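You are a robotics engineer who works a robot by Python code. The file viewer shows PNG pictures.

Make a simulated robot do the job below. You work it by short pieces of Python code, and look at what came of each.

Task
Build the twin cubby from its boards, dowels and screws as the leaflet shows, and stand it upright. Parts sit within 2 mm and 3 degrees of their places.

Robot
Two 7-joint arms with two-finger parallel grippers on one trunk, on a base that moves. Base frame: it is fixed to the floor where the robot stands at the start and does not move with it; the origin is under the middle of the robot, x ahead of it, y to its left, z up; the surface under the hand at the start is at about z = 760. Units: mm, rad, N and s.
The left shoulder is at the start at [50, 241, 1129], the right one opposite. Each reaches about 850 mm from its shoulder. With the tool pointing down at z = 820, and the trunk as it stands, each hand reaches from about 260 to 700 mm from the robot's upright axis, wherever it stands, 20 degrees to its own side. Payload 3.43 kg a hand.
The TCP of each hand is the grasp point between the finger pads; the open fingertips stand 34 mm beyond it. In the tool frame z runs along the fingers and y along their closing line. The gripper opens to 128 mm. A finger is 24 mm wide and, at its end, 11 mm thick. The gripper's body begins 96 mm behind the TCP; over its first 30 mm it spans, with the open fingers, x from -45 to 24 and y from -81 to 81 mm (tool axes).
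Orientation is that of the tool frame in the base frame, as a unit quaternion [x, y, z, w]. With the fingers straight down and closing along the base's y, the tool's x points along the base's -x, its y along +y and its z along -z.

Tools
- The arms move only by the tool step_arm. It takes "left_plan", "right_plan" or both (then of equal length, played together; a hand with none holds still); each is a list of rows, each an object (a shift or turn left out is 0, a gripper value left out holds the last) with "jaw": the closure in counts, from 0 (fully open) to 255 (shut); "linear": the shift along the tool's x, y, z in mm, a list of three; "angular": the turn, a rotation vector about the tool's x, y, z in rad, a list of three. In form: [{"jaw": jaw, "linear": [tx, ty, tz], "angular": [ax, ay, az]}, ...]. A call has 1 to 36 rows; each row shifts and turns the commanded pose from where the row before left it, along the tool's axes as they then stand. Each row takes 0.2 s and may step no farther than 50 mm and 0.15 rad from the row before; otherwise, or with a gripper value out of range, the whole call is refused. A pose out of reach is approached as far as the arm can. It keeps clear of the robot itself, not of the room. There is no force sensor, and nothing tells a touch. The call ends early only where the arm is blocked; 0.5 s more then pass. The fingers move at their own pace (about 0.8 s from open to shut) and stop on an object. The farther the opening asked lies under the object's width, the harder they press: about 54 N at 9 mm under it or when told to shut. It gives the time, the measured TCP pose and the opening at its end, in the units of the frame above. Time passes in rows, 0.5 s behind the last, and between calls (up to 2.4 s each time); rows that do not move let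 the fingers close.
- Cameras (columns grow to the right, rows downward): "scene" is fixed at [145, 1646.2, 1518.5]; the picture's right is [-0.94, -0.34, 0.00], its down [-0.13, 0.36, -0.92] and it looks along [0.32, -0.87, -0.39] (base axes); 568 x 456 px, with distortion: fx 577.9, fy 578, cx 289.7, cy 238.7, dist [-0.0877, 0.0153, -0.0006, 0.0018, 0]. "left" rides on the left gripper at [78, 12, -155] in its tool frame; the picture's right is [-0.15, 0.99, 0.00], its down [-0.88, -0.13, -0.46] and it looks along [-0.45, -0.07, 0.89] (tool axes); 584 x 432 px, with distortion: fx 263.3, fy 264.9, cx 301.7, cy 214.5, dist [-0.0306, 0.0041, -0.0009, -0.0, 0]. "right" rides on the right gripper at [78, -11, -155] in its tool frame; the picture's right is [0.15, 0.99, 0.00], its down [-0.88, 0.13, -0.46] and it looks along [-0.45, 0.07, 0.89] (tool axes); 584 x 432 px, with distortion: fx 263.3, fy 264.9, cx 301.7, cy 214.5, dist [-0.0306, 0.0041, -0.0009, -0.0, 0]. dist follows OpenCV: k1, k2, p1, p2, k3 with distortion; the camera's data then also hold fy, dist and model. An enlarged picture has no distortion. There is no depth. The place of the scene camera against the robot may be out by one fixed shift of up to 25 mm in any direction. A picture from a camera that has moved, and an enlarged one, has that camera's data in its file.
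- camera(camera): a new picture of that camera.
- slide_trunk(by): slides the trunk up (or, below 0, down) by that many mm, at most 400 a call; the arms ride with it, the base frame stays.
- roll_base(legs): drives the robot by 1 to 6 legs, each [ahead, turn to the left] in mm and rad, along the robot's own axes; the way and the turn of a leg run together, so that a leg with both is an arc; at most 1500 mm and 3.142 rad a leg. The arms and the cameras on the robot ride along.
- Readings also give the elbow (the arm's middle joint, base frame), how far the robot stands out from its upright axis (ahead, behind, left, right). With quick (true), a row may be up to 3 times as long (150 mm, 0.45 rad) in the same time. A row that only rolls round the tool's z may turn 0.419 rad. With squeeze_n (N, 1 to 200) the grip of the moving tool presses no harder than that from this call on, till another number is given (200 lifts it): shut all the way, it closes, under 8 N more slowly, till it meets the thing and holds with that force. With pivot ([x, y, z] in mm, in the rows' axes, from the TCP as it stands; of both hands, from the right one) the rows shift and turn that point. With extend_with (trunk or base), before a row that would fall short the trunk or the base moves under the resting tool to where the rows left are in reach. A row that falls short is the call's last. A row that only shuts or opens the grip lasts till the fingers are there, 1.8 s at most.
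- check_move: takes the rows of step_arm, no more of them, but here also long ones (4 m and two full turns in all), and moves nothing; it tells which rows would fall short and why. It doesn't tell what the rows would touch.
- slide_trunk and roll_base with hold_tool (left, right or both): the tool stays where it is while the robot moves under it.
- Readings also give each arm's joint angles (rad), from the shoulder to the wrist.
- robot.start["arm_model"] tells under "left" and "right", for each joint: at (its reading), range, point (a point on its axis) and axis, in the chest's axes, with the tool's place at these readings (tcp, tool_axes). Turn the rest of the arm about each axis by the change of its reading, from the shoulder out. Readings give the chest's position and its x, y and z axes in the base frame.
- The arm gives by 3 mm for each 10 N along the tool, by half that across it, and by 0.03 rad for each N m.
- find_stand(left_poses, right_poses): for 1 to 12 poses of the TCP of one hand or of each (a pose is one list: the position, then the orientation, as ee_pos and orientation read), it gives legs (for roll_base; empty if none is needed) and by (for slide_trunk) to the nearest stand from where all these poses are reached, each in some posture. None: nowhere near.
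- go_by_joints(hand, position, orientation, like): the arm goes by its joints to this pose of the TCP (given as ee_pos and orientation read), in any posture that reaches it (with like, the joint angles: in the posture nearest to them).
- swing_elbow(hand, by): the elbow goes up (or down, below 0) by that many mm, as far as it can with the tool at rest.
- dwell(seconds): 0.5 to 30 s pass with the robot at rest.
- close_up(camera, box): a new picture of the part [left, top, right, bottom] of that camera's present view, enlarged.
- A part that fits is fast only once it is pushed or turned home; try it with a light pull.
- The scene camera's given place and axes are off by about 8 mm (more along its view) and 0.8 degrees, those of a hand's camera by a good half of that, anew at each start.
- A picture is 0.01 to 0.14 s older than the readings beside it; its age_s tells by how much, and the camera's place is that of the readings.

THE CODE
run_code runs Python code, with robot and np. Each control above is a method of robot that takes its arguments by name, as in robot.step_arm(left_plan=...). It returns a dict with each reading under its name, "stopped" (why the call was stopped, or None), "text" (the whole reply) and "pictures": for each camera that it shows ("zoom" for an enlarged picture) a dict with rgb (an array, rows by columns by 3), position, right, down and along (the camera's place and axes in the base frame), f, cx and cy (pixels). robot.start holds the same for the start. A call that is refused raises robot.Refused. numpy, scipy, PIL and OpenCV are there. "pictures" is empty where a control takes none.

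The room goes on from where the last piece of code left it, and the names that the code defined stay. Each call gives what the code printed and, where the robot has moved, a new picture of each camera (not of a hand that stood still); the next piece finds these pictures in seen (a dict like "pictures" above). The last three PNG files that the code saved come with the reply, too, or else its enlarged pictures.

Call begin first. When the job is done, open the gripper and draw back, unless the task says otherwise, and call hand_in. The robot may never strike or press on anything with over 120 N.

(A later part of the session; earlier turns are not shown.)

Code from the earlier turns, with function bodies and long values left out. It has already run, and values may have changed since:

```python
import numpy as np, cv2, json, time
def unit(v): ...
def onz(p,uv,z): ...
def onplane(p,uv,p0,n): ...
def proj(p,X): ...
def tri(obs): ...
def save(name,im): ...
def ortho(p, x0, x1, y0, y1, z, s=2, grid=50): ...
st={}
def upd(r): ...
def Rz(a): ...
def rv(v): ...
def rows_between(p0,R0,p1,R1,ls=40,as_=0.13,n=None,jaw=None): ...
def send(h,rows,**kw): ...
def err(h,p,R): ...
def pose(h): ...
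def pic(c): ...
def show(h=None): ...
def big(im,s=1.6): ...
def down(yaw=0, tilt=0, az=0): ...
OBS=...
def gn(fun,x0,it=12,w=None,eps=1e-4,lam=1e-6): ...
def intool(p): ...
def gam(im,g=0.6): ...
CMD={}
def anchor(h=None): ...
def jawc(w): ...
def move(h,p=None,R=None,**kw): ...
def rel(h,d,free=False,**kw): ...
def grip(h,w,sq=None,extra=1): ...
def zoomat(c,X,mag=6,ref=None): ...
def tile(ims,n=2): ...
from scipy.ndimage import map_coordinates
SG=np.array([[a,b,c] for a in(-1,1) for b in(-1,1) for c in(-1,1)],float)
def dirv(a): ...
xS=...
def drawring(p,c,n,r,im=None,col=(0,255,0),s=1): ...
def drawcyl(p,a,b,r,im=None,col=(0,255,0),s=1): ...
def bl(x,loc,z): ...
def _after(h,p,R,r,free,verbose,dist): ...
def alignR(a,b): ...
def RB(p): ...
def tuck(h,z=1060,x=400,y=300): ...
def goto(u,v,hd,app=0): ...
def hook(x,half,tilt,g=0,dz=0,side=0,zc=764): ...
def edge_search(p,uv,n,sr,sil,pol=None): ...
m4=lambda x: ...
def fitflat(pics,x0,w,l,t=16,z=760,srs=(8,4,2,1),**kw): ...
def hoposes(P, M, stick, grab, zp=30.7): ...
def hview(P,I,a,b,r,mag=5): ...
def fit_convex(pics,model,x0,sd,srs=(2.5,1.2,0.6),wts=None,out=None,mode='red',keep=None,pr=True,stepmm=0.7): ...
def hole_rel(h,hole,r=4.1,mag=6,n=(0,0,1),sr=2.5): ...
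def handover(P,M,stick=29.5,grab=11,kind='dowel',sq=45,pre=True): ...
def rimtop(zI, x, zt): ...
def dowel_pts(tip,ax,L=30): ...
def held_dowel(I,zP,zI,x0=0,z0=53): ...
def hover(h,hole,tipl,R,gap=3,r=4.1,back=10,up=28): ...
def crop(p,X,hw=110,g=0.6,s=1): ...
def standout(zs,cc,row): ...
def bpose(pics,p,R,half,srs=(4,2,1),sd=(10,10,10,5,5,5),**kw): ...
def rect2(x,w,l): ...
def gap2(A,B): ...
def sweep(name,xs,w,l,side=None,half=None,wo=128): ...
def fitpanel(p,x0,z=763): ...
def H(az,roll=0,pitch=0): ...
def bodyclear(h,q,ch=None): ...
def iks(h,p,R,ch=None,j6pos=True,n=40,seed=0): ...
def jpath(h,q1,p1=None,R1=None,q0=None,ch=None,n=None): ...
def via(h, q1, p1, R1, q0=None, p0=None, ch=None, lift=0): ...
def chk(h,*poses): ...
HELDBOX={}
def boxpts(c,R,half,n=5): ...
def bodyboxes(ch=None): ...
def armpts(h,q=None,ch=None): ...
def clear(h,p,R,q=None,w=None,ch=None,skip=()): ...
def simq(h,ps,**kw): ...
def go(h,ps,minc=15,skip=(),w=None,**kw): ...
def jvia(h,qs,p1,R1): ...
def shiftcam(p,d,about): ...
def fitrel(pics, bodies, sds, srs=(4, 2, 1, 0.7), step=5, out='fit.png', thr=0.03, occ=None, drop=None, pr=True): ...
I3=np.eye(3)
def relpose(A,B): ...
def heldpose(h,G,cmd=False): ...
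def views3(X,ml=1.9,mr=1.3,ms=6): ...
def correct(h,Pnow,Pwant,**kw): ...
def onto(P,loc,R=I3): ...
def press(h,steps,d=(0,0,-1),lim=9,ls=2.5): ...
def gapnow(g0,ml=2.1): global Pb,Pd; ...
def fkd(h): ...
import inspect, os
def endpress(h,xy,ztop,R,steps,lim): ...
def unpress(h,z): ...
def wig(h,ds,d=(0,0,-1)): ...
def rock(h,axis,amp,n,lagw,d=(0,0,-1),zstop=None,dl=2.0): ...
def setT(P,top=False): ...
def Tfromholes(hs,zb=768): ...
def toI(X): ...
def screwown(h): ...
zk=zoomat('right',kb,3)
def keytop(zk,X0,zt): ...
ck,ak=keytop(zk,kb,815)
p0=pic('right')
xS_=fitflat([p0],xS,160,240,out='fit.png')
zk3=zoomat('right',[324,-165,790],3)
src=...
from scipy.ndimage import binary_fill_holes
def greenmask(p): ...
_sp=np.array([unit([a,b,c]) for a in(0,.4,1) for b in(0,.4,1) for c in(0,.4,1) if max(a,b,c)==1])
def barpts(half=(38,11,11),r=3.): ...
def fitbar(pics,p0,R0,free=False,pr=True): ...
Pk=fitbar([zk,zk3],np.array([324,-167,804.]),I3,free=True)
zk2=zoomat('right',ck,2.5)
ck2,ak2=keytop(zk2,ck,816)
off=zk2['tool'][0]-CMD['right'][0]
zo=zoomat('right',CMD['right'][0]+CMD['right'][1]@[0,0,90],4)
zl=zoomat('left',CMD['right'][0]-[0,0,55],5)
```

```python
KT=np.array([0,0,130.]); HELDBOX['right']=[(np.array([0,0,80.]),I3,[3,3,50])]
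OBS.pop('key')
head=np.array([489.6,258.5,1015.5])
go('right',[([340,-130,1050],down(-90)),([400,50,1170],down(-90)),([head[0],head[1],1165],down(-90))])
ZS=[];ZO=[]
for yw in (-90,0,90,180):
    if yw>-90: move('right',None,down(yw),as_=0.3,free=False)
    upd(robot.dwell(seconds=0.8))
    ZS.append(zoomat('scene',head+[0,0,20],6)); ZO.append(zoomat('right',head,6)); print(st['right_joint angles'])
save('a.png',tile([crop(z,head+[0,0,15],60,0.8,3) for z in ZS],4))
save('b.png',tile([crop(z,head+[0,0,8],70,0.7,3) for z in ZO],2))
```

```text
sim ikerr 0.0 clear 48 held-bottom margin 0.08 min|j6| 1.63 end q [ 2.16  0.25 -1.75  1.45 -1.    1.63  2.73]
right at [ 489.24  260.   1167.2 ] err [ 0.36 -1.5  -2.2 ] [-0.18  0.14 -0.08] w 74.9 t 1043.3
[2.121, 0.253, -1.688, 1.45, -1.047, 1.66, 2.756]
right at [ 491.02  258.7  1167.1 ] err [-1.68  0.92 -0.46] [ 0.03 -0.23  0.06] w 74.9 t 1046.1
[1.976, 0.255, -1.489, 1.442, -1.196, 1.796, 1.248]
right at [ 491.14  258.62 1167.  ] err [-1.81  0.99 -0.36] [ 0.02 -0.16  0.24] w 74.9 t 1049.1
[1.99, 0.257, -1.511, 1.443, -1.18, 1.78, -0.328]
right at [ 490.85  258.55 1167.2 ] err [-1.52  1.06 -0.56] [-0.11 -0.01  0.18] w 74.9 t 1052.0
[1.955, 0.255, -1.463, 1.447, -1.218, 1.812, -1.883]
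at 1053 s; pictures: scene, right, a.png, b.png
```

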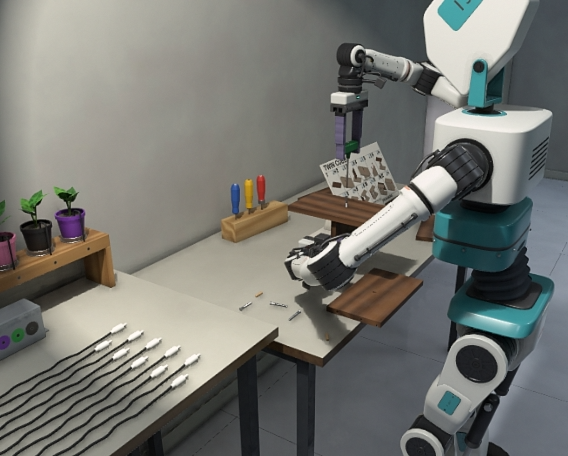

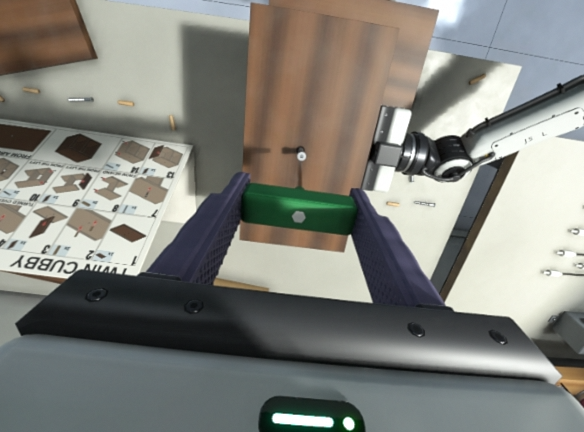

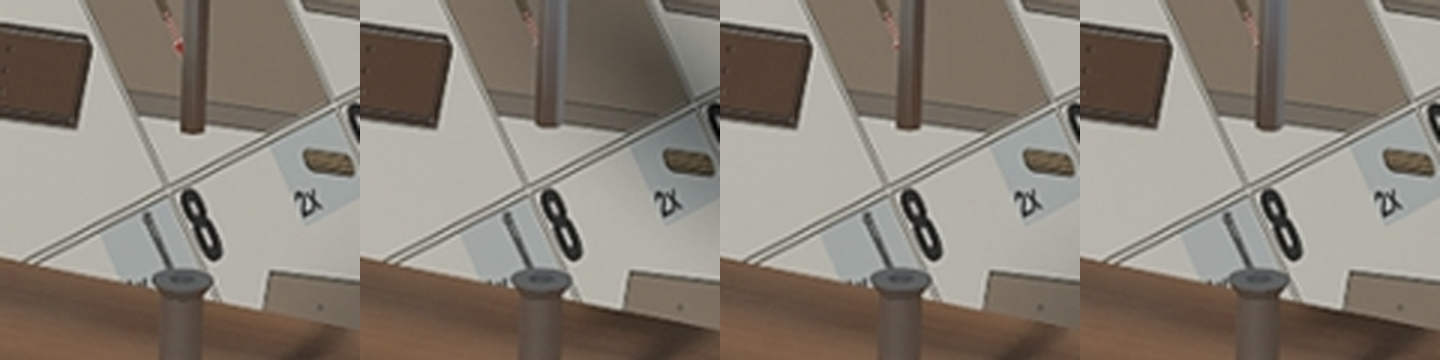

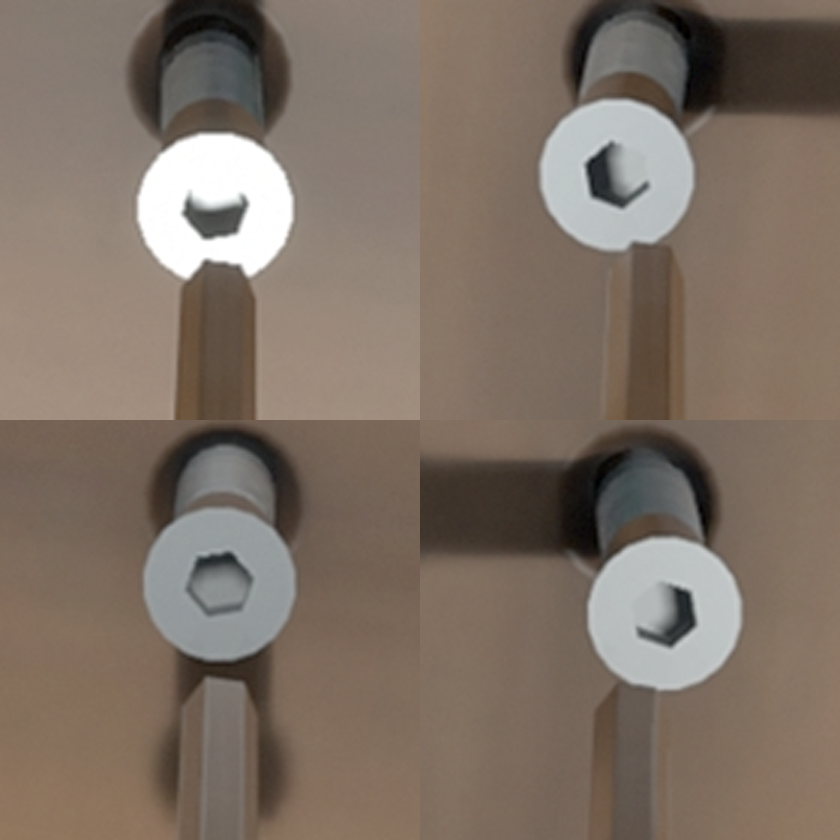

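```python
src='''
def sockfit(z,c0,sr=3.0,tipl=None):
    s=20; W=9+sr; c0=np.array(c0,float)
    im=ortho(z,c0[0]-W,c0[0]+W,c0[1]-W,c0[1]+W,c0[2],s,0); f=cv2.GaussianBlur(im.astype(np.float32),(0,0),3)
    L=f.mean(2); Cc=(f[...,0]-f[...,2])/(L+10)
    def samp(img,Q): return map_coordinates(img,[(c0[0]+W-Q[...,0])*s,(c0[1]+W-Q[...,1])*s],order=1,mode='nearest')
    th=np.radians(np.arange(0,360,7.5)); D=np.c_[np.cos(th),np.sin(th)]
    def score(C):
        Qi=C[:,None]+4.65*D; Qo=C[:,None]+5.35*D; li,lo=samp(L,Qi),samp(L,Qo)
        return (np.minimum(abs(li-lo)/(li+lo+10)*2,0.5)+1.5*np.clip(samp(Cc,Qo)-samp(Cc,Qi),-0.3,0.3)).mean(1)
    c=c0[:2].copy()
    for rng,stp in ((sr,0.2),(0.3,0.04)):
        g=np.arange(-rng,rng+1e-6,stp); C=c+np.array([[a,b] for a in g for b in g]); sc=score(C); c=C[sc.argmax()]; q=sc.max()
    best=[]; t=np.linspace(-0.95,0.95,9)
    for a in np.arange(0,60,1.0):
        N=np.array([dirv(a+30+60*k)[:2] for k in range(6)]); Tn=np.c_[-N[:,1],N[:,0]]; B=c+t[None,:,None]*Tn[:,None]
        best.append(max(np.sqrt(abs(samp(L,B+(r+0.2)*N[:,None])-samp(L,B+(r-0.2)*N[:,None]))).mean() for r in (2.05,2.15)))
    best=np.array(best); h=(best*np.exp(1j*np.radians(np.arange(60)*6))).sum(); a=np.degrees(np.angle(h))/6%60; qa=abs(h)/best.sum()
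    def px(Q): return np.round(np.c_[(c0[1]+W-Q[:,1])*s,(c0[0]+W-Q[:,0])*s]).astype(np.int32)
    im=gam(im,0.7); cv2.polylines(im,[px(c+5*D)],True,(0,255,0),1); cv2.polylines(im,[px(np.array([c+2.45*dirv(a+60*k)[:2] for k in range(6)]))],True,(255,0,0),1)
    return np.r_[c,c0[2]],a,q,qa,cv2.resize(im,(300,300),interpolation=cv2.INTER_AREA)
'''
open('/workdir/lib24.py','w').write(src); exec(src)
S=[sockfit(z,head) for z in ZO]
for s_,z in zip(S,ZO): print(s_[0],'ang %.1f q %.2f qa %.2f'%s_[1:4],'rel to tool axis',s_[0]-z['tool'][0]-z['tool'][1]@[0,0,150])
print(tri([(z,proj(z,s_[0])) for s_,z in zip(S,ZO)]))
save('a.png',tile([s_[4] for s_ in S],4))
z=ZO[2]; o=proj(z,head+[0,0,8]).astype(int)-70; uv=o+np.array([226,259])/3-0.33
for zt in (128,129,130): print(onplane(intool(z),uv,[0,0,zt],[0,0,1])-[2,0,0])
for z,u in zip(ZS,([193,131],[189,125],[189,127],[190,128])):
    o=proj(z,head+[0,0,15]).astype(int)-60; a=onplane(z,o+np.array(u)/3,head,[0,1,0]); b=onplane(z,o+np.array([182,279])/3,head,[0,1,0]); print(a-b,b)
```

```text
[ 489.26  260.16 1015.5 ] ang 19.3 q 0.75 qa 0.03 rel to tool axis [-0.36  0.63 -1.24]
[ 489.82  259.64 1015.5 ] ang 17.9 q 0.93 qa 0.04 rel to tool axis [ 0.01  1.49 -1.3 ]
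[ 489.86  259.72 1015.5 ] ang 18.4 q 0.92 qa 0.04 rel to tool axis [ 0.08  2.11 -1.46]
[ 490.14  260.48 1015.5 ] ang 17.7 q 0.92 qa 0.04 rel to tool axis [-0.76  2.45 -1.11]
(array([ 489.77,  260.  , 1016.42]), array([0.48, 0.44, 0.08, 0.47]))
[  0.12   0.59 128.  ]
[ -0.15   0.62 129.  ]
[ -0.41   0.66 130.  ]
[-1.18  0.   24.91] [ 488.91  258.5  1014.46]
[-0.42  0.   25.78] [ 488.91  258.5  1014.46]
[-0.43  0.   25.45] [ 488.91  258.5  1014.46]
[-0.62  0.   25.32] [ 488.91  258.5  1014.46]
at 1053 s; pictures: a.png
```

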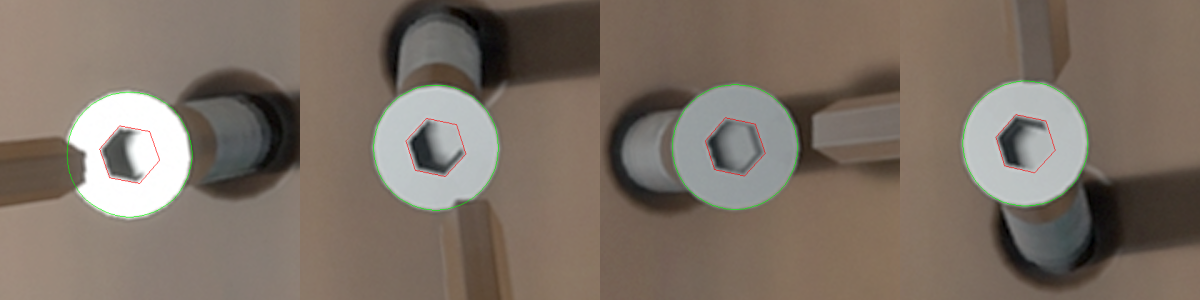

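```python
KT=np.array([0.4,0.6,127.]); head=np.array([489.8,260,1016.])
Y0=228.3
move('right',[489.8,260,head[2]+KT[2]+8],down(Y0),as_=0.3,ls=10,free=False)
def aimkey(h,head,n=2,tol=0.25,pr=True):
    for k in range(n+1):
        upd(robot.dwell(seconds=0.5)); z=zoomat(h,head,6); c,a,q,qa,im=sockfit(z,head,2.5); p,R=z['tool']
        tip=p+R@KT; d=c-tip; d[2]=0
        if pr: print('sock',c,'q %.2f'%q,'off',d[:2],'gap %.1f'%(tip[2]-head[2]))
        if np.linalg.norm(d)<tol or k==n: return c,d,z
        rel(h,d+[0,0,3],ls=10,verbose=False); rel(h,[0,0,-3],ls=10,verbose=False)
c,d,z=aimkey('right',head)
save('a.png',tile([crop(z,head,70,0.7,3),crop(zoomat('scene',head,6),head,70,0.8,3)]))
```

```text
Traceback (most recent call last):
  File "code156", line 3, in <module>
    move('right',[489.8,260,head[2]+KT[2]+8],down(Y0),as_=0.3,ls=10,free=False)
    ~~~~^^^^^^^^^^^^^^^^^^^^^^^^^^^^^^^^^^^^^^^^^^^^^^^^^^^^^^^^^^^^^^^^^^^^^^^
Refused: row 1 steps farther than a row can; nothing moved
at 1053 s; pictures: scene
```

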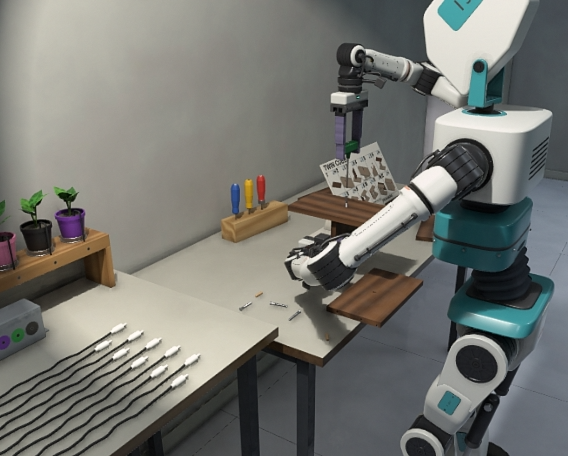

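```python
def spin(h,deg,step=0.4,**kw):
    # pure roll; deg>0 raises the yaw (anticlockwise seen from above with the tool down)
    n=max(1,int(np.ceil(abs(np.radians(deg))/step))); r=send(h,[{'angular':[0,0,-np.radians(deg)/n]}]*n,**kw)
    return _after(h,CMD[h][0],CMD[h][1]@Rz(-deg),r,False,False,0)
def aimkey(h,head,n=2,tol=0.25,pr=True):
    for k in range(n+1):
        upd(robot.dwell(seconds=0.5)); z=zoomat(h,head,6); c,a,q,qa,im=sockfit(z,head,2.5); p,R=z['tool']
        tip=p+R@KT; d=c-tip; d[2]=0
        if pr: print('sock',c,'q %.2f'%q,'off',d[:2],'gap %.1f'%(tip[2]-head[2]))
        if np.linalg.norm(d)<tol or k==n: return c,d,z
        rel(h,d+[0,0,3],ls=10,verbose=False); rel(h,[0,0,-3],ls=10,verbose=False)
spin('right',Y0-180)
move('right',[489.8,260,head[2]+KT[2]+7],None,ls=10,free=False); print(st['right_joint angles'])
c,d,z=aimkey('right',head)
save('a.png',tile([crop(z,head,70,0.7,3),crop(zoomat('scene',head,6),head,70,0.8,3)]))
```

```text
right at [ 490.48  258.77 1150.7 ] err [-0.68  1.23 -0.7 ] [-0.04 -0.16  0.28] w 74.9 t 1055.2
[1.929, 0.258, -1.454, 1.461, -1.239, 1.806, -2.719]
sock [ 489.92  259.92 1016.  ] q 0.75 off [-0.41  1.11] gap 7.5
sock [ 488.68  259.16 1016.  ] q 0.75 off [-0.06 -0.03] gap 7.4
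at 1059 s; pictures: scene, right, left, a.png
```

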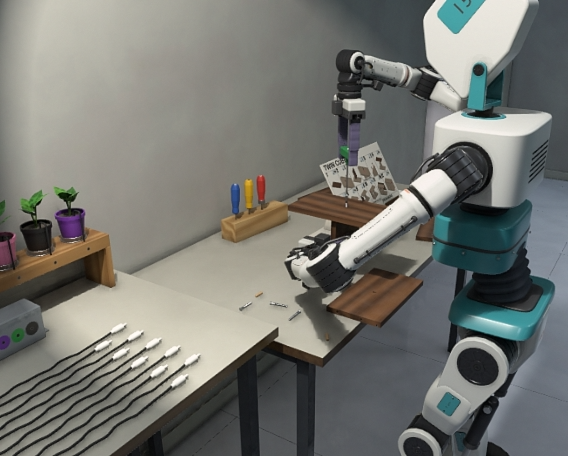

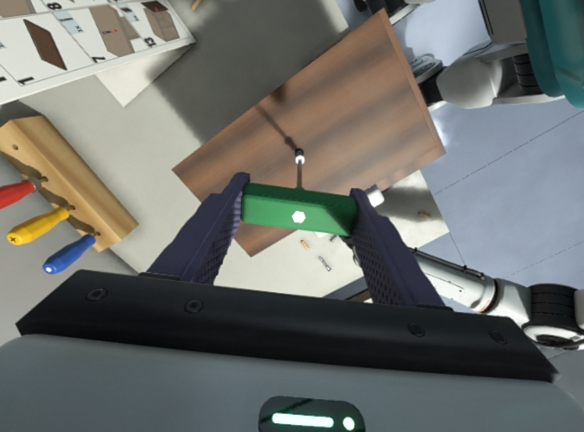

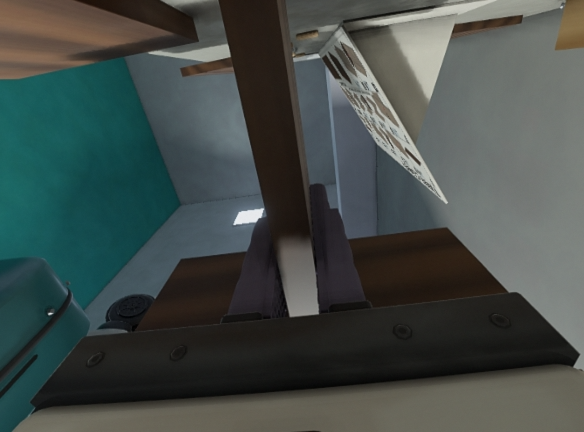

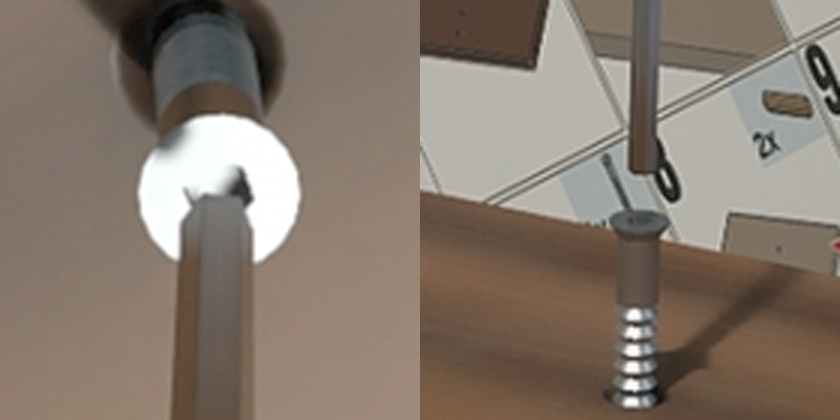

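```python
def look(head,h='right',name='a.png'):
    z=zoomat(h,head,6); s=zoomat('scene',head,6); im=tile([crop(z,head,70,0.7,3),crop(s,head-[0,0,5],70,0.8,3)])
    if name: save(name,im)
    return im
o=press('right',[6],lim=3); i1=look(head,name=None)
o=press('right',[3,3,3,2],lim=3); i2=look(head,name=None)
save('a.png',tile([i1,i2],1))
```

```text
at 1143.9 lag -0.1 side [-0.53  1.35  0.  ] ang [-0.08 -0.31  0.39] w 74.9
at 1140.8 lag -0.2 side [0.05 1.91 0.  ] ang [ 0.02 -0.26  0.39] w 74.9
at 1139.5 lag 1.5 side [-1.41  1.95  0.  ] ang [ 0.02 -0.26  0.39] w 74.9
at 1139.4 lag 4.4 side [-0.9   1.57  0.  ] ang [0.04 0.16 0.39] w 74.9
at 1064 s; pictures: scene, right, left, a.png
```

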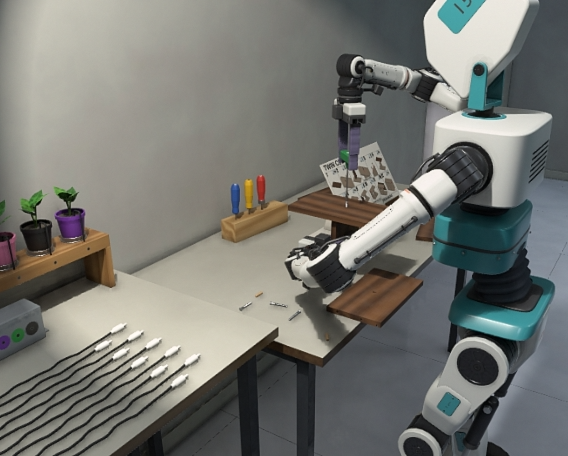

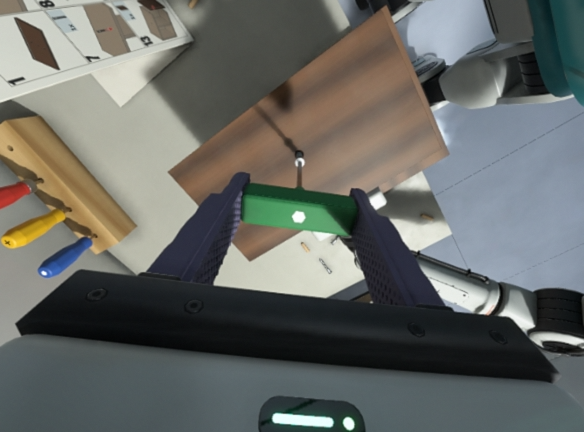

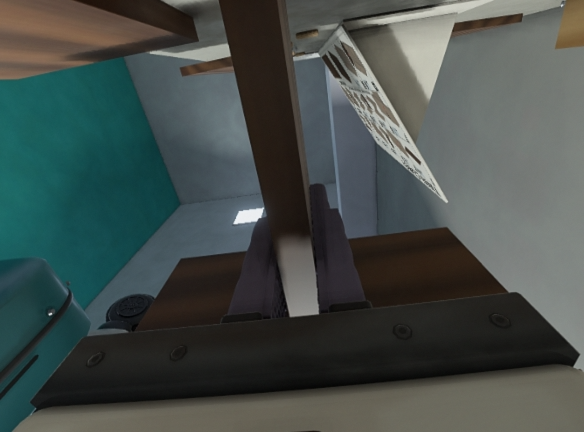

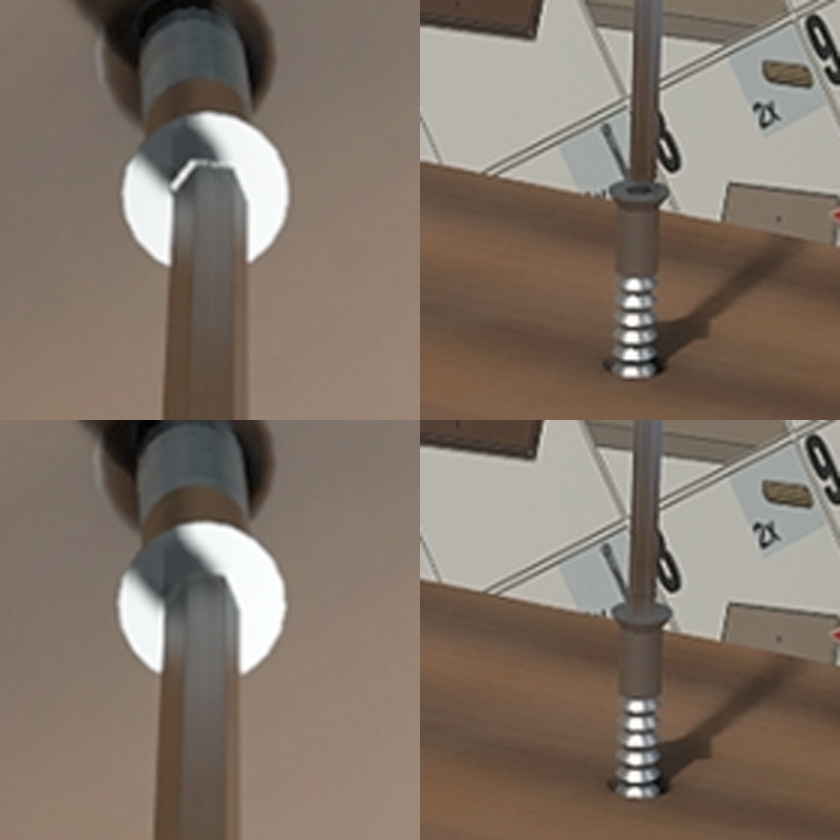

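```python
wig('right',[[0.3,-2.4,0]])
def stat(h):
    e,a=err(h,*CMD[h]); print('z %.1f lag %.1f side'%(pose(h)[0][2],-e[2]),e[:2],'ang',a,'j7 %.2f'%st[h+'_joint angles'][6],'w',st[h+'_gripper_width'])
ims=[]
for k in range(3):
    spin('right',-307/3,0.3); stat('right'); ims.append(look(head,name=None))
    rel('right',[0,0,-0.8],verbose=False)
save('a.png',tile(ims,1)); show('left')
```

```text
cmd [ 489.69  258.71 1135.  ] at [ 488.52  257.54 1138.8 ] lag 3.8 side [1.16 1.17 0.  ] ang [-0.26 -0.02  0.28]
z 1138.1 lag 3.1 side [1.21 1.8 ] ang [-0.36  0.01 -0.35] j7 -0.99 w 74.9
right at [ 488.09  257.23 1138.1 ] err [ 1.6   1.48 -3.9 ] [-0.32  0.12 -0.35] w 74.9 t 1066.8
z 1137.8 lag 3.6 side [0.73 0.85] ang [-0.18  0.18 -0.65] j7 0.71 w 74.9
right at [ 489.01  258.08 1137.8 ] err [ 0.68  0.63 -4.4 ] [-0.18  0.18 -0.65] w 74.9 t 1069.1
right at [ 488.3   257.59 1137.2 ] err [ 1.38  1.12 -3.8 ] [-0.38 -0.17 -0.41] w 74.9 t 1070.7
z 1137.2 lag 3.8 side [1.38 1.12] ang [-0.38 -0.17 -0.41] j7 2.29 w 74.9
right at [ 488.64  257.47 1137.2 ] err [ 1.04  1.24 -4.6 ] [-0.38 -0.17 -0.41] w 74.9 t 1071.8
left p [490.54 271.48 894.6 ] z [-0.003, -1.0, 0.015] y [1.0, -0.003, 0.006] w 15.8 q [0.757, 0.609, -1.34, 1.363, -0.234, 0.852, 1.044] elb [ 289.  691. 1010.]
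at 1072 s; pictures: scene, right, left, a.png
```

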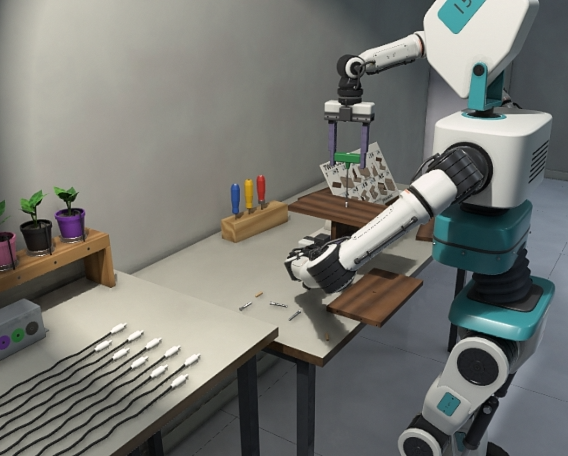

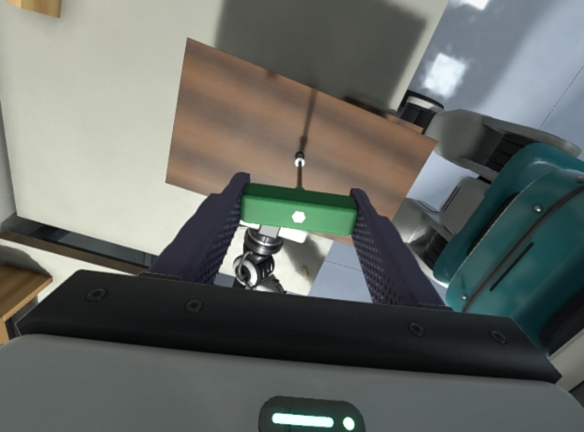

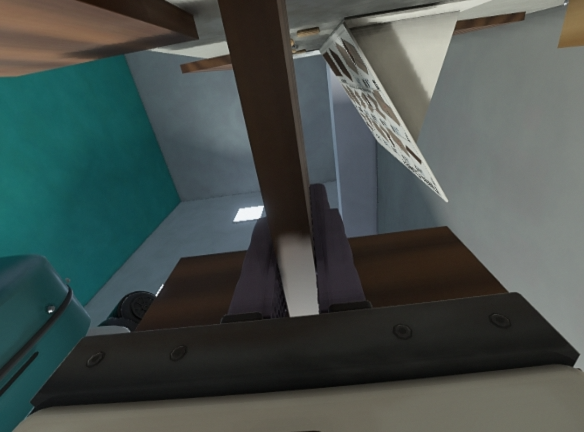

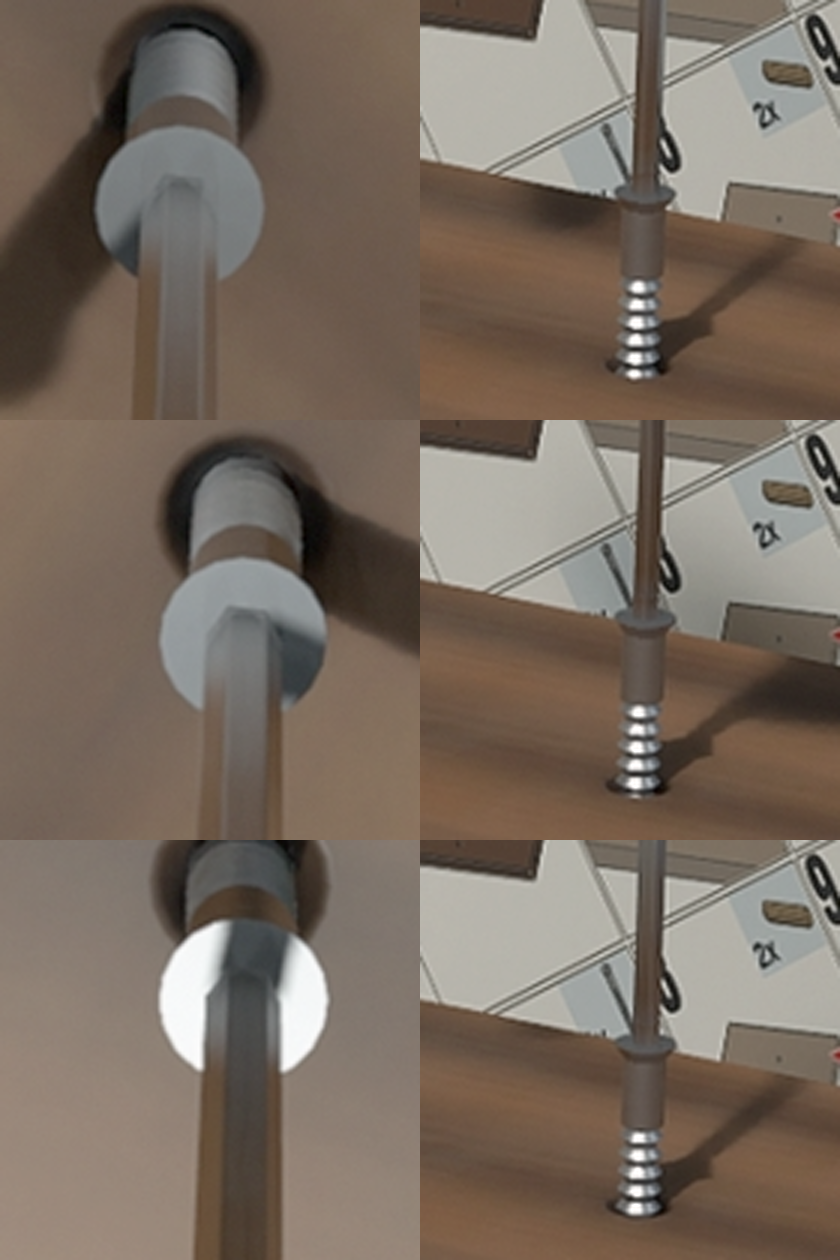

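```python
DR={}
def zread(h): return pose(h)[0][2]
def keyout(h,gap=5):
    # DR['zin']: TCP height with the key seated
    spin(h,7); p=CMD[h][0].copy(); p[2]=DR['zin']+2.7+gap; move(h,p,None,ls=6,free=False,verbose=False)
def keyin(h,lag=4.0,aim=True):
    hd=DR['head'].copy(); hd[2]=DR['zin']+2.7-KT[2]
    if aim:
        c,d,z=aimkey(h,hd,n=2,tol=0.3,pr=False); DR['head']=np.r_[c[:2],hd[2]]; DR['off']=d
    p=CMD[h][0].copy(); p[2]=DR['zin']-lag; r=send(h,rows_between(*CMD[h],p,CMD[h][1],3.0)); CMD[h]=(p,CMD[h][1])
    if r.get('stopped'): anchor(h); raise RuntimeError('stopped')
    return zread(h)-DR['zin']
def turn(h,deg,step=0.3,feed=3.0):
    n=max(1,int(round(deg/100))); m=int(np.ceil(np.radians(deg/n)/step)); rows=[]
    for k in range(n): rows+=[{'linear':[0,0,feed*deg/360/n]}]+[{'angular':[0,0,np.radians(deg)/n/m]}]*m
    r=send(h,rows); p,R=CMD[h]; CMD[h]=(p+R[:,2]*feed*deg/360,R@Rz(deg))
    if r.get('stopped'): anchor(h); raise RuntimeError('stopped')
    return err(h,*CMD[h])
def cycle(h,deg=307,back=300,lag=4.0):
    keyout(h); spin(h,back); dz=keyin(h,lag)
    e,a=turn(h,deg); zn=zread(h); ex=DR['zin']-3.0*(deg-7)/360; DR['zin']=0.5*(ex+zn) if abs(zn-ex)<1.3 else zn
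    print('off',DR['off'][:2],'seat %+.1f'%dz,'z %.1f (exp %.1f)'%(zn,ex),'side',e[:2],'twist %.2f'%a[2],'j7 %.2f'%st[h+'_joint angles'][6],'proud %.1f'%(DR['zin']+2.7-KT[2]-DR['face']))
DR.update(zin=1137.0,head=np.array([488.8,257.5,0]),face=984.5)
ims=[]
for k in range(3):
    cycle('right'); ims.append(look(DR['head']-[0,0,2.5],name=None))
save('a.png',tile(ims,1))
```

```text
right at [ 488.48  257.33 1137.1 ] err [ 1.21  1.38 -4.5 ] [-0.31 -0.09  0.35] w 74.9 t 1072.4
off [-0.37  0.41] seat -0.3 z 1134.4 (exp 1134.5) side [-0.36  0.3 ] twist -0.49 j7 2.33 proud 25.7
right at [ 491.12  257.07 1134.3 ] err [-0.85  2.24 -3.86] [-0.36  0.06  0.35] w 74.9 t 1088.1
off [-0.53  0.14] seat -0.4 z 1131.4 (exp 1132.0) side [-0.42  1.35] twist -0.41 j7 2.36 proud 22.9
off [0.01 0.23] seat +0.1 z 1129.1 (exp 1129.2) side [0.38 1.45] twist -0.73 j7 2.38 proud 20.3
at 1114 s; pictures: scene, right, left, a.png
```

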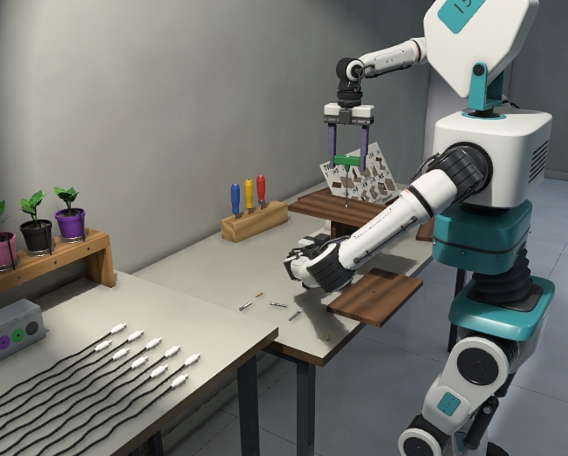

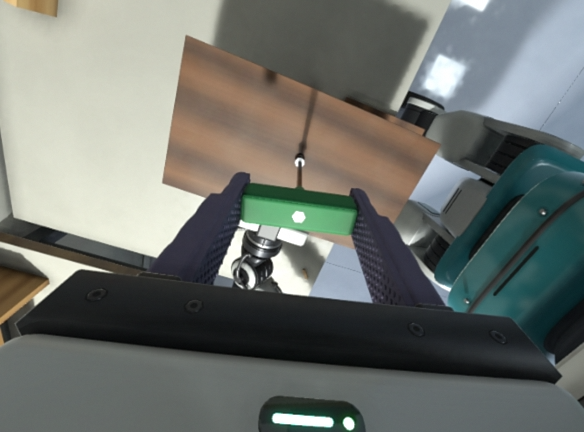

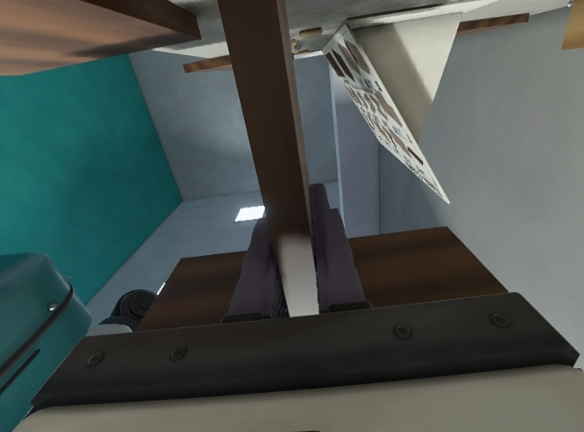

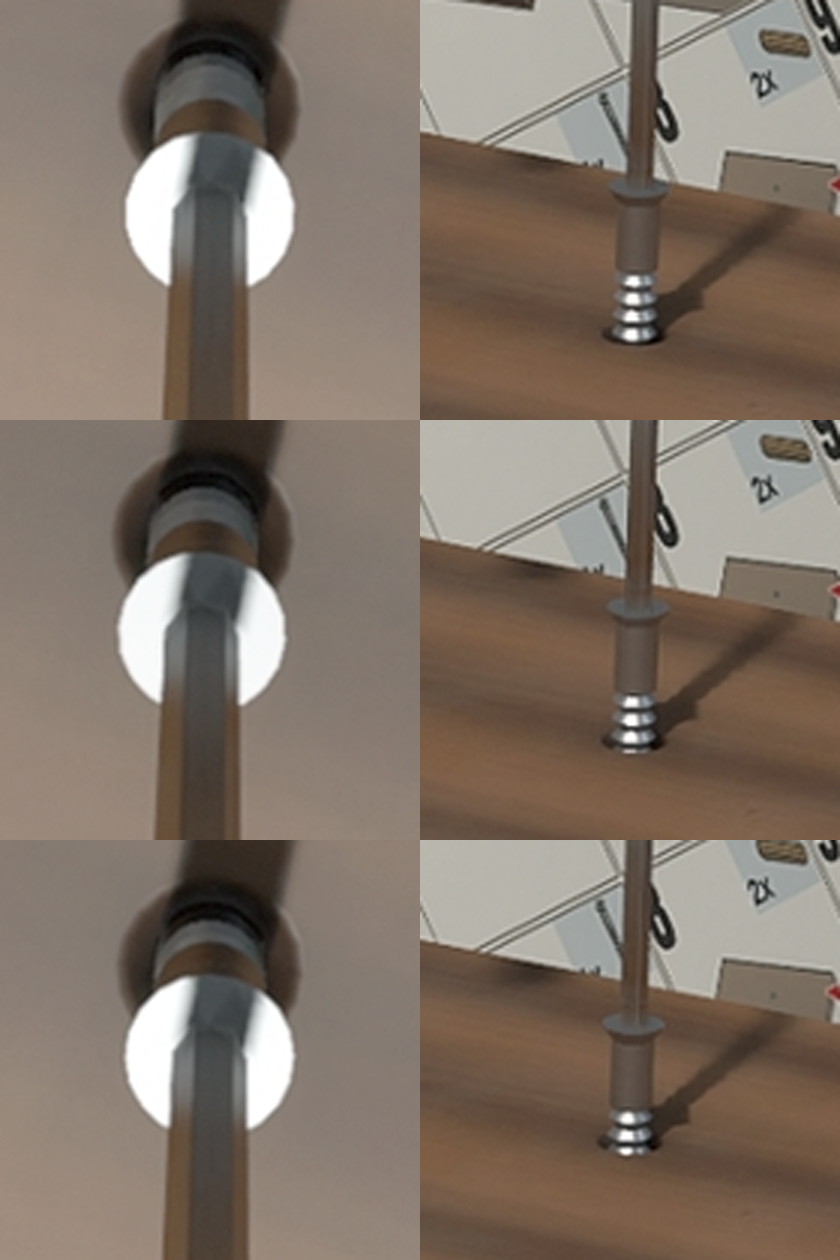

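```python
def proud(): return DR['zin']+2.7-KT[2]-DR['face']
for k in range(8):
    if proud()<4.2: break
    cycle('right')
look(DR['head']-[0,0,2.5]); show('left')
```

```text
right at [ 490.63  257.77 1129.1 ] err [ 0.19  1.81 -3.98] [-0.37 -0.19  0.76] w 74.9 t 1114.5
off [0.05 0.16] seat +0.4 z 1126.1 (exp 1126.6) side [1.43 0.45] twist -0.89 j7 2.32 proud 17.6
off [0.33 0.25] seat +0.9 z 1125.7 (exp 1123.9) side [0.21 0.66] twist -0.89 j7 2.35 proud 16.9
right at [ 490.6   259.11 1125.7 ] err [ 0.08  0.74 -5.89] [0.   0.   0.51] w 74.9 t 1143.2
off [0.17 0.17] seat -2.1 z 1121.9 (exp 1123.2) side [0.86 0.52] twist -1.06 j7 2.38 proud 13.8
off [-0.12 -0.  ] seat -1.6 z 1119.2 (exp 1120.1) side [-1.25  1.45] twist -1.22 j7 2.40 proud 10.8
off [-0.    0.21] seat -0.1 z 1116.2 (exp 1117.1) side [-0.84  0.81] twist -1.14 j7 2.43 proud 7.9
off [-0.29  0.  ] seat -0.2 z 1114.4 (exp 1114.2) side [1.07 1.4 ] twist -1.38 j7 2.38 proud 5.5
off [-0.13 -0.06] seat +0.3 z 1111.4 (exp 1111.8) side [1.17 1.42] twist -1.54 j7 2.40 proud 2.8
left p [490.52 271.98 893.6 ] z [-0.028, -1.0, 0.012] y [1.0, -0.028, 0.005] w 15.8 q [0.775, 0.602, -1.353, 1.342, -0.243, 0.883, 1.058] elb [ 292.  689. 1012.]
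at 1209 s; pictures: scene, right, left, a.png
```

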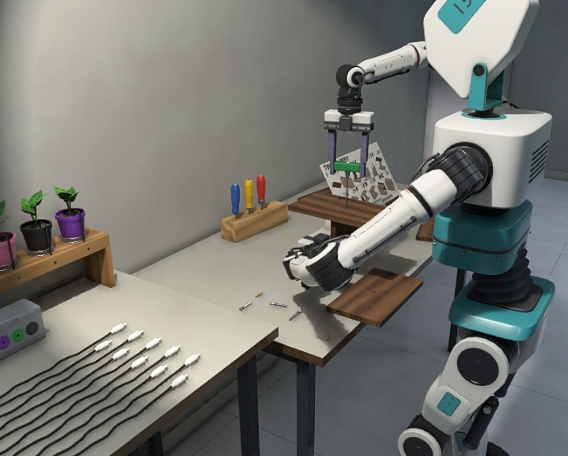

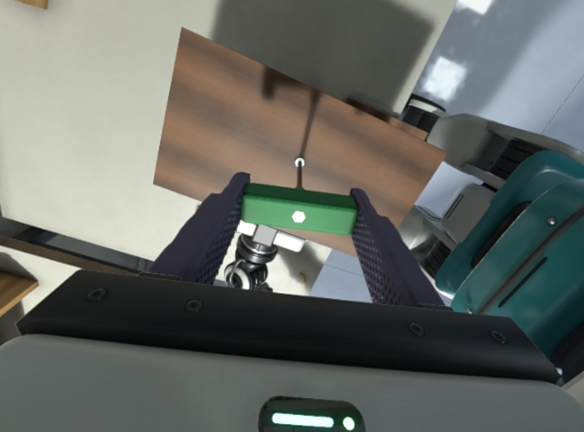

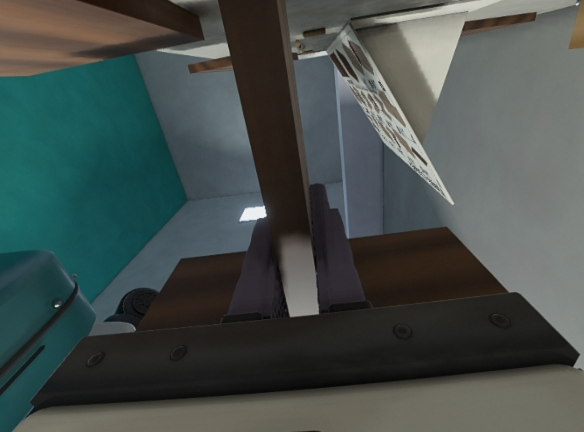

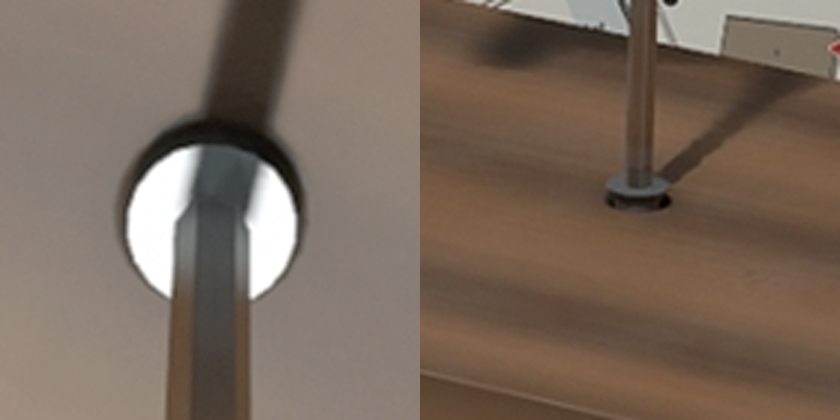

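```python
def finish(h,total=307,stepd=30,lim=2.6,first=0):
    done=0
    while done<total-1:
        d=min(first if done==0 and first else stepd,total-done); e,a=turn(h,d); done+=d
        print('turned %d z %.1f twist %.2f'%(done,zread(h),a[2]))
        if -a[2]>lim: return done,True
    return done,False
keyout('right'); spin('right',300); print(keyin('right'))
dn,tight=finish('right',first=127)
look(DR['head']-[0,0,2.5]); show('left')
```

```text
right at [ 489.86  257.57 1112.6 ] err [ 0.94  2.29 -4.88] [-0.27 -0.25  0.92] w 74.9 t 1209.7
-0.790625000000091
turned 127 z 1110.5 twist -1.22
turned 157 z 1110.3 twist -1.41
turned 187 z 1110.0 twist -1.24
turned 217 z 1110.5 twist -1.28
turned 247 z 1108.6 twist -1.68
turned 277 z 1108.4 twist -1.51
turned 307 z 1109.2 twist -1.38
left p [490.52 271.98 893.6 ] z [-0.03, -0.999, 0.011] y [1.0, -0.03, 0.001] w 15.8 q [0.777, 0.6, -1.354, 1.342, -0.243, 0.885, 1.061] elb [ 292.  690. 1013.]
at 1230 s; pictures: scene, left, a.png
```

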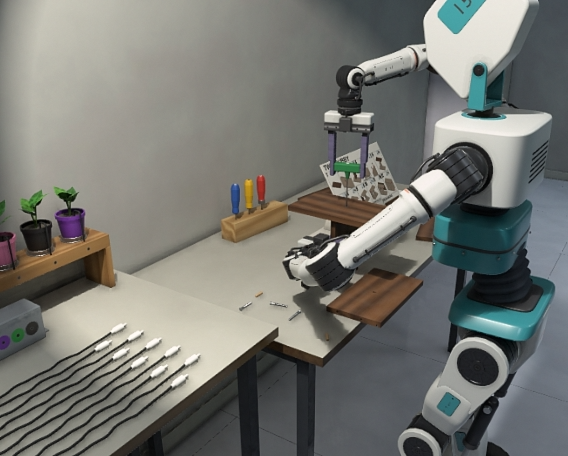

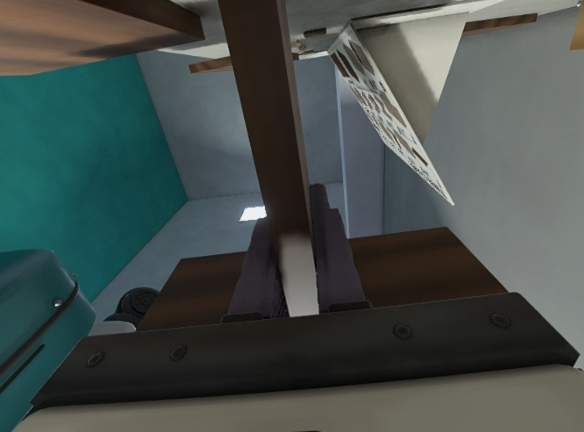

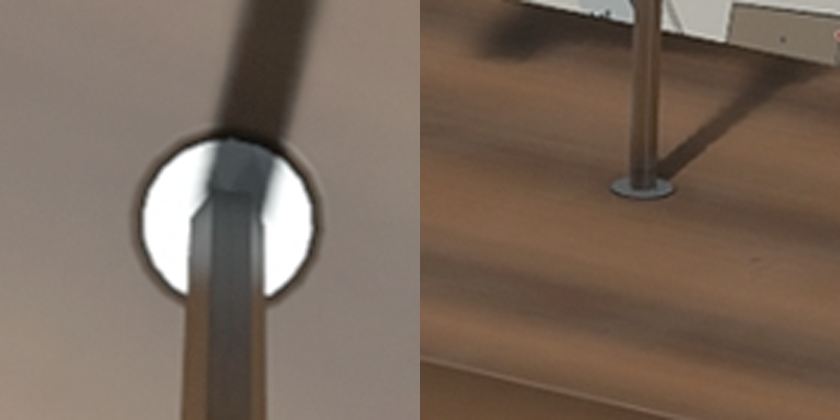

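```python
DR['zin']=1108.8
keyout('right'); spin('right',300); print(keyin('right'))
dn,tight=finish('right',total=207,stepd=15,lim=2.4)
look(DR['head']); show('left')
```

```text
right at [ 490.68  257.99 1109.5 ] err [ 0.28  1.71 -4.47] [-0.27 -0.25  1.08] w 74.9 t 1231.1
-0.20000000000004547
turned 15 z 1108.2 twist -1.51
turned 30 z 1109.2 twist -1.96
turned 45 z 1109.1 twist -2.05
turned 60 z 1108.9 twist -1.87
turned 75 z 1109.0 twist -1.85
turned 90 z 1108.9 twist -2.25
turned 105 z 1108.7 twist -1.94
turned 120 z 1108.6 twist -1.75
turned 135 z 1108.5 twist -2.08
turned 150 z 1108.0 twist -2.08
turned 165 z 1107.9 twist -3.21
left p [489.98 272.06 893.6 ] z [-0.057, -0.998, 0.01] y [0.998, -0.056, 0.007] w 15.8 q [0.791, 0.592, -1.361, 1.319, -0.25, 0.916, 1.066] elb [ 295.  689. 1014.]
at 1248 s; pictures: scene, right, left, a.png
```

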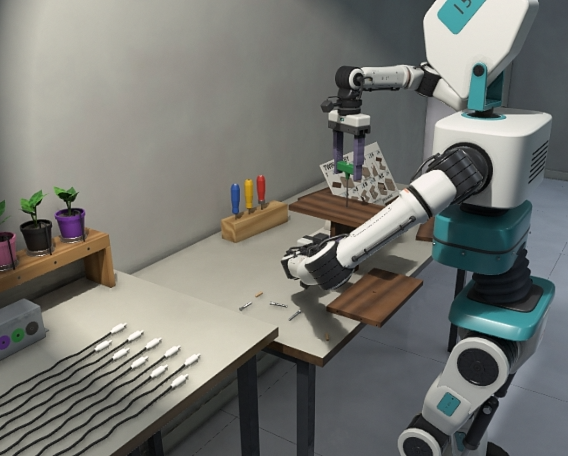

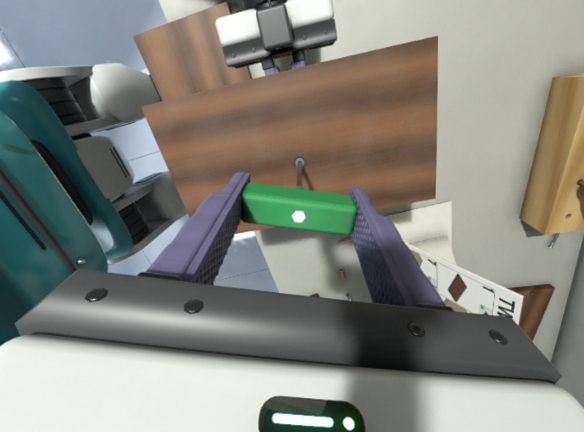

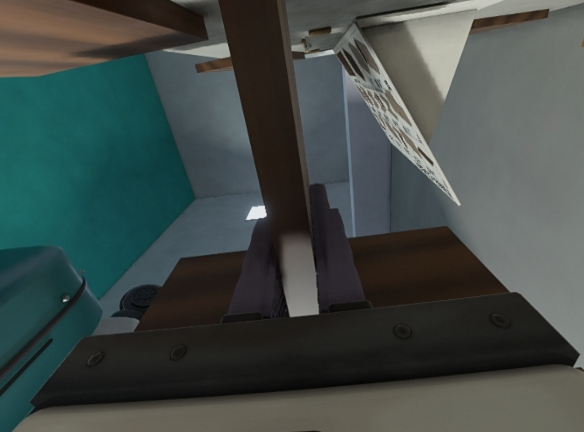

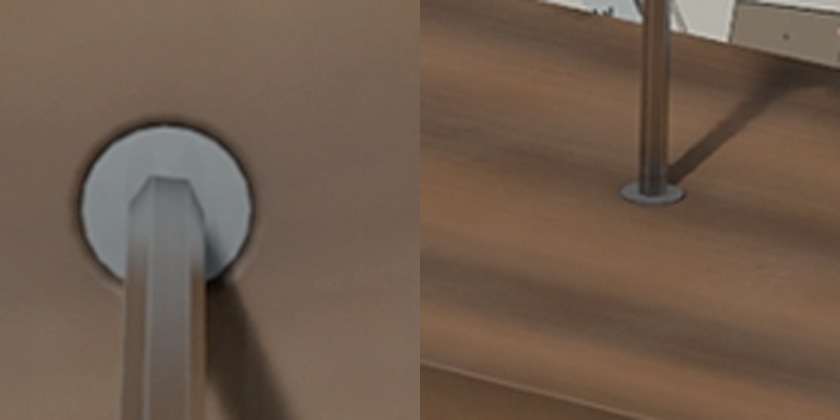

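```python
e,a=turn('right',3); print(a); 
spin('right',8); stat('right')
DR['zin']=1108.2
keyout('right',gap=22)
zl=zoomat('left',[490,330,968],3)
im=look(DR['head'],name=None); save('a.png',im); save('b.png',gam(zl['rgb'],0.5))
src=''.join(inspect.getsource(f)+'\n' for f in (spin,aimkey,look,stat,zread,keyout,keyin,turn,cycle,proud,finish,setT,Tfromholes))
open('/workdir/lib25.py','w').write(src); show()
```

```text
[ 0.   -0.57 -3.39]
right at [ 489.97  258.33 1107.8 ] err [ 0.99  1.38 -4.4 ] [-0.1  -0.24  0.36] w 74.9 t 1249.2
z 1107.8 lag 4.4 side [0.99 1.38] ang [-0.1  -0.24  0.36] j7 0.06 w 74.9
right at [ 489.78  259.1  1107.8 ] err [ 1.18  0.6  -4.4 ] [ 0.41 -0.08  1.1 ] w 74.9 t 1250.0
left p [489.56 270.09 894.2 ] z [-0.001, -1.0, 0.012] y [1.0, -0.001, -0.0] w 15.8 q [0.761, 0.613, -1.344, 1.37, -0.236, 0.848, 1.054] elb [ 286.  692. 1012.]
right p [ 489.61  258.96 1132.4 ] z [-0.003, -0.003, -1.0] y [0.964, -0.266, -0.002] w 74.9 q [2.005, 0.269, -1.606, 1.489, -1.159, 1.688, -0.07] elb [ 378.  -16. 1328.]
base [ 49.71 292.44  -0.14] chest z 1198.9 out [510.0, 280.0, 473.0, 362.0]
at 1251 s; pictures: scene, right, left, a.png, b.png
```

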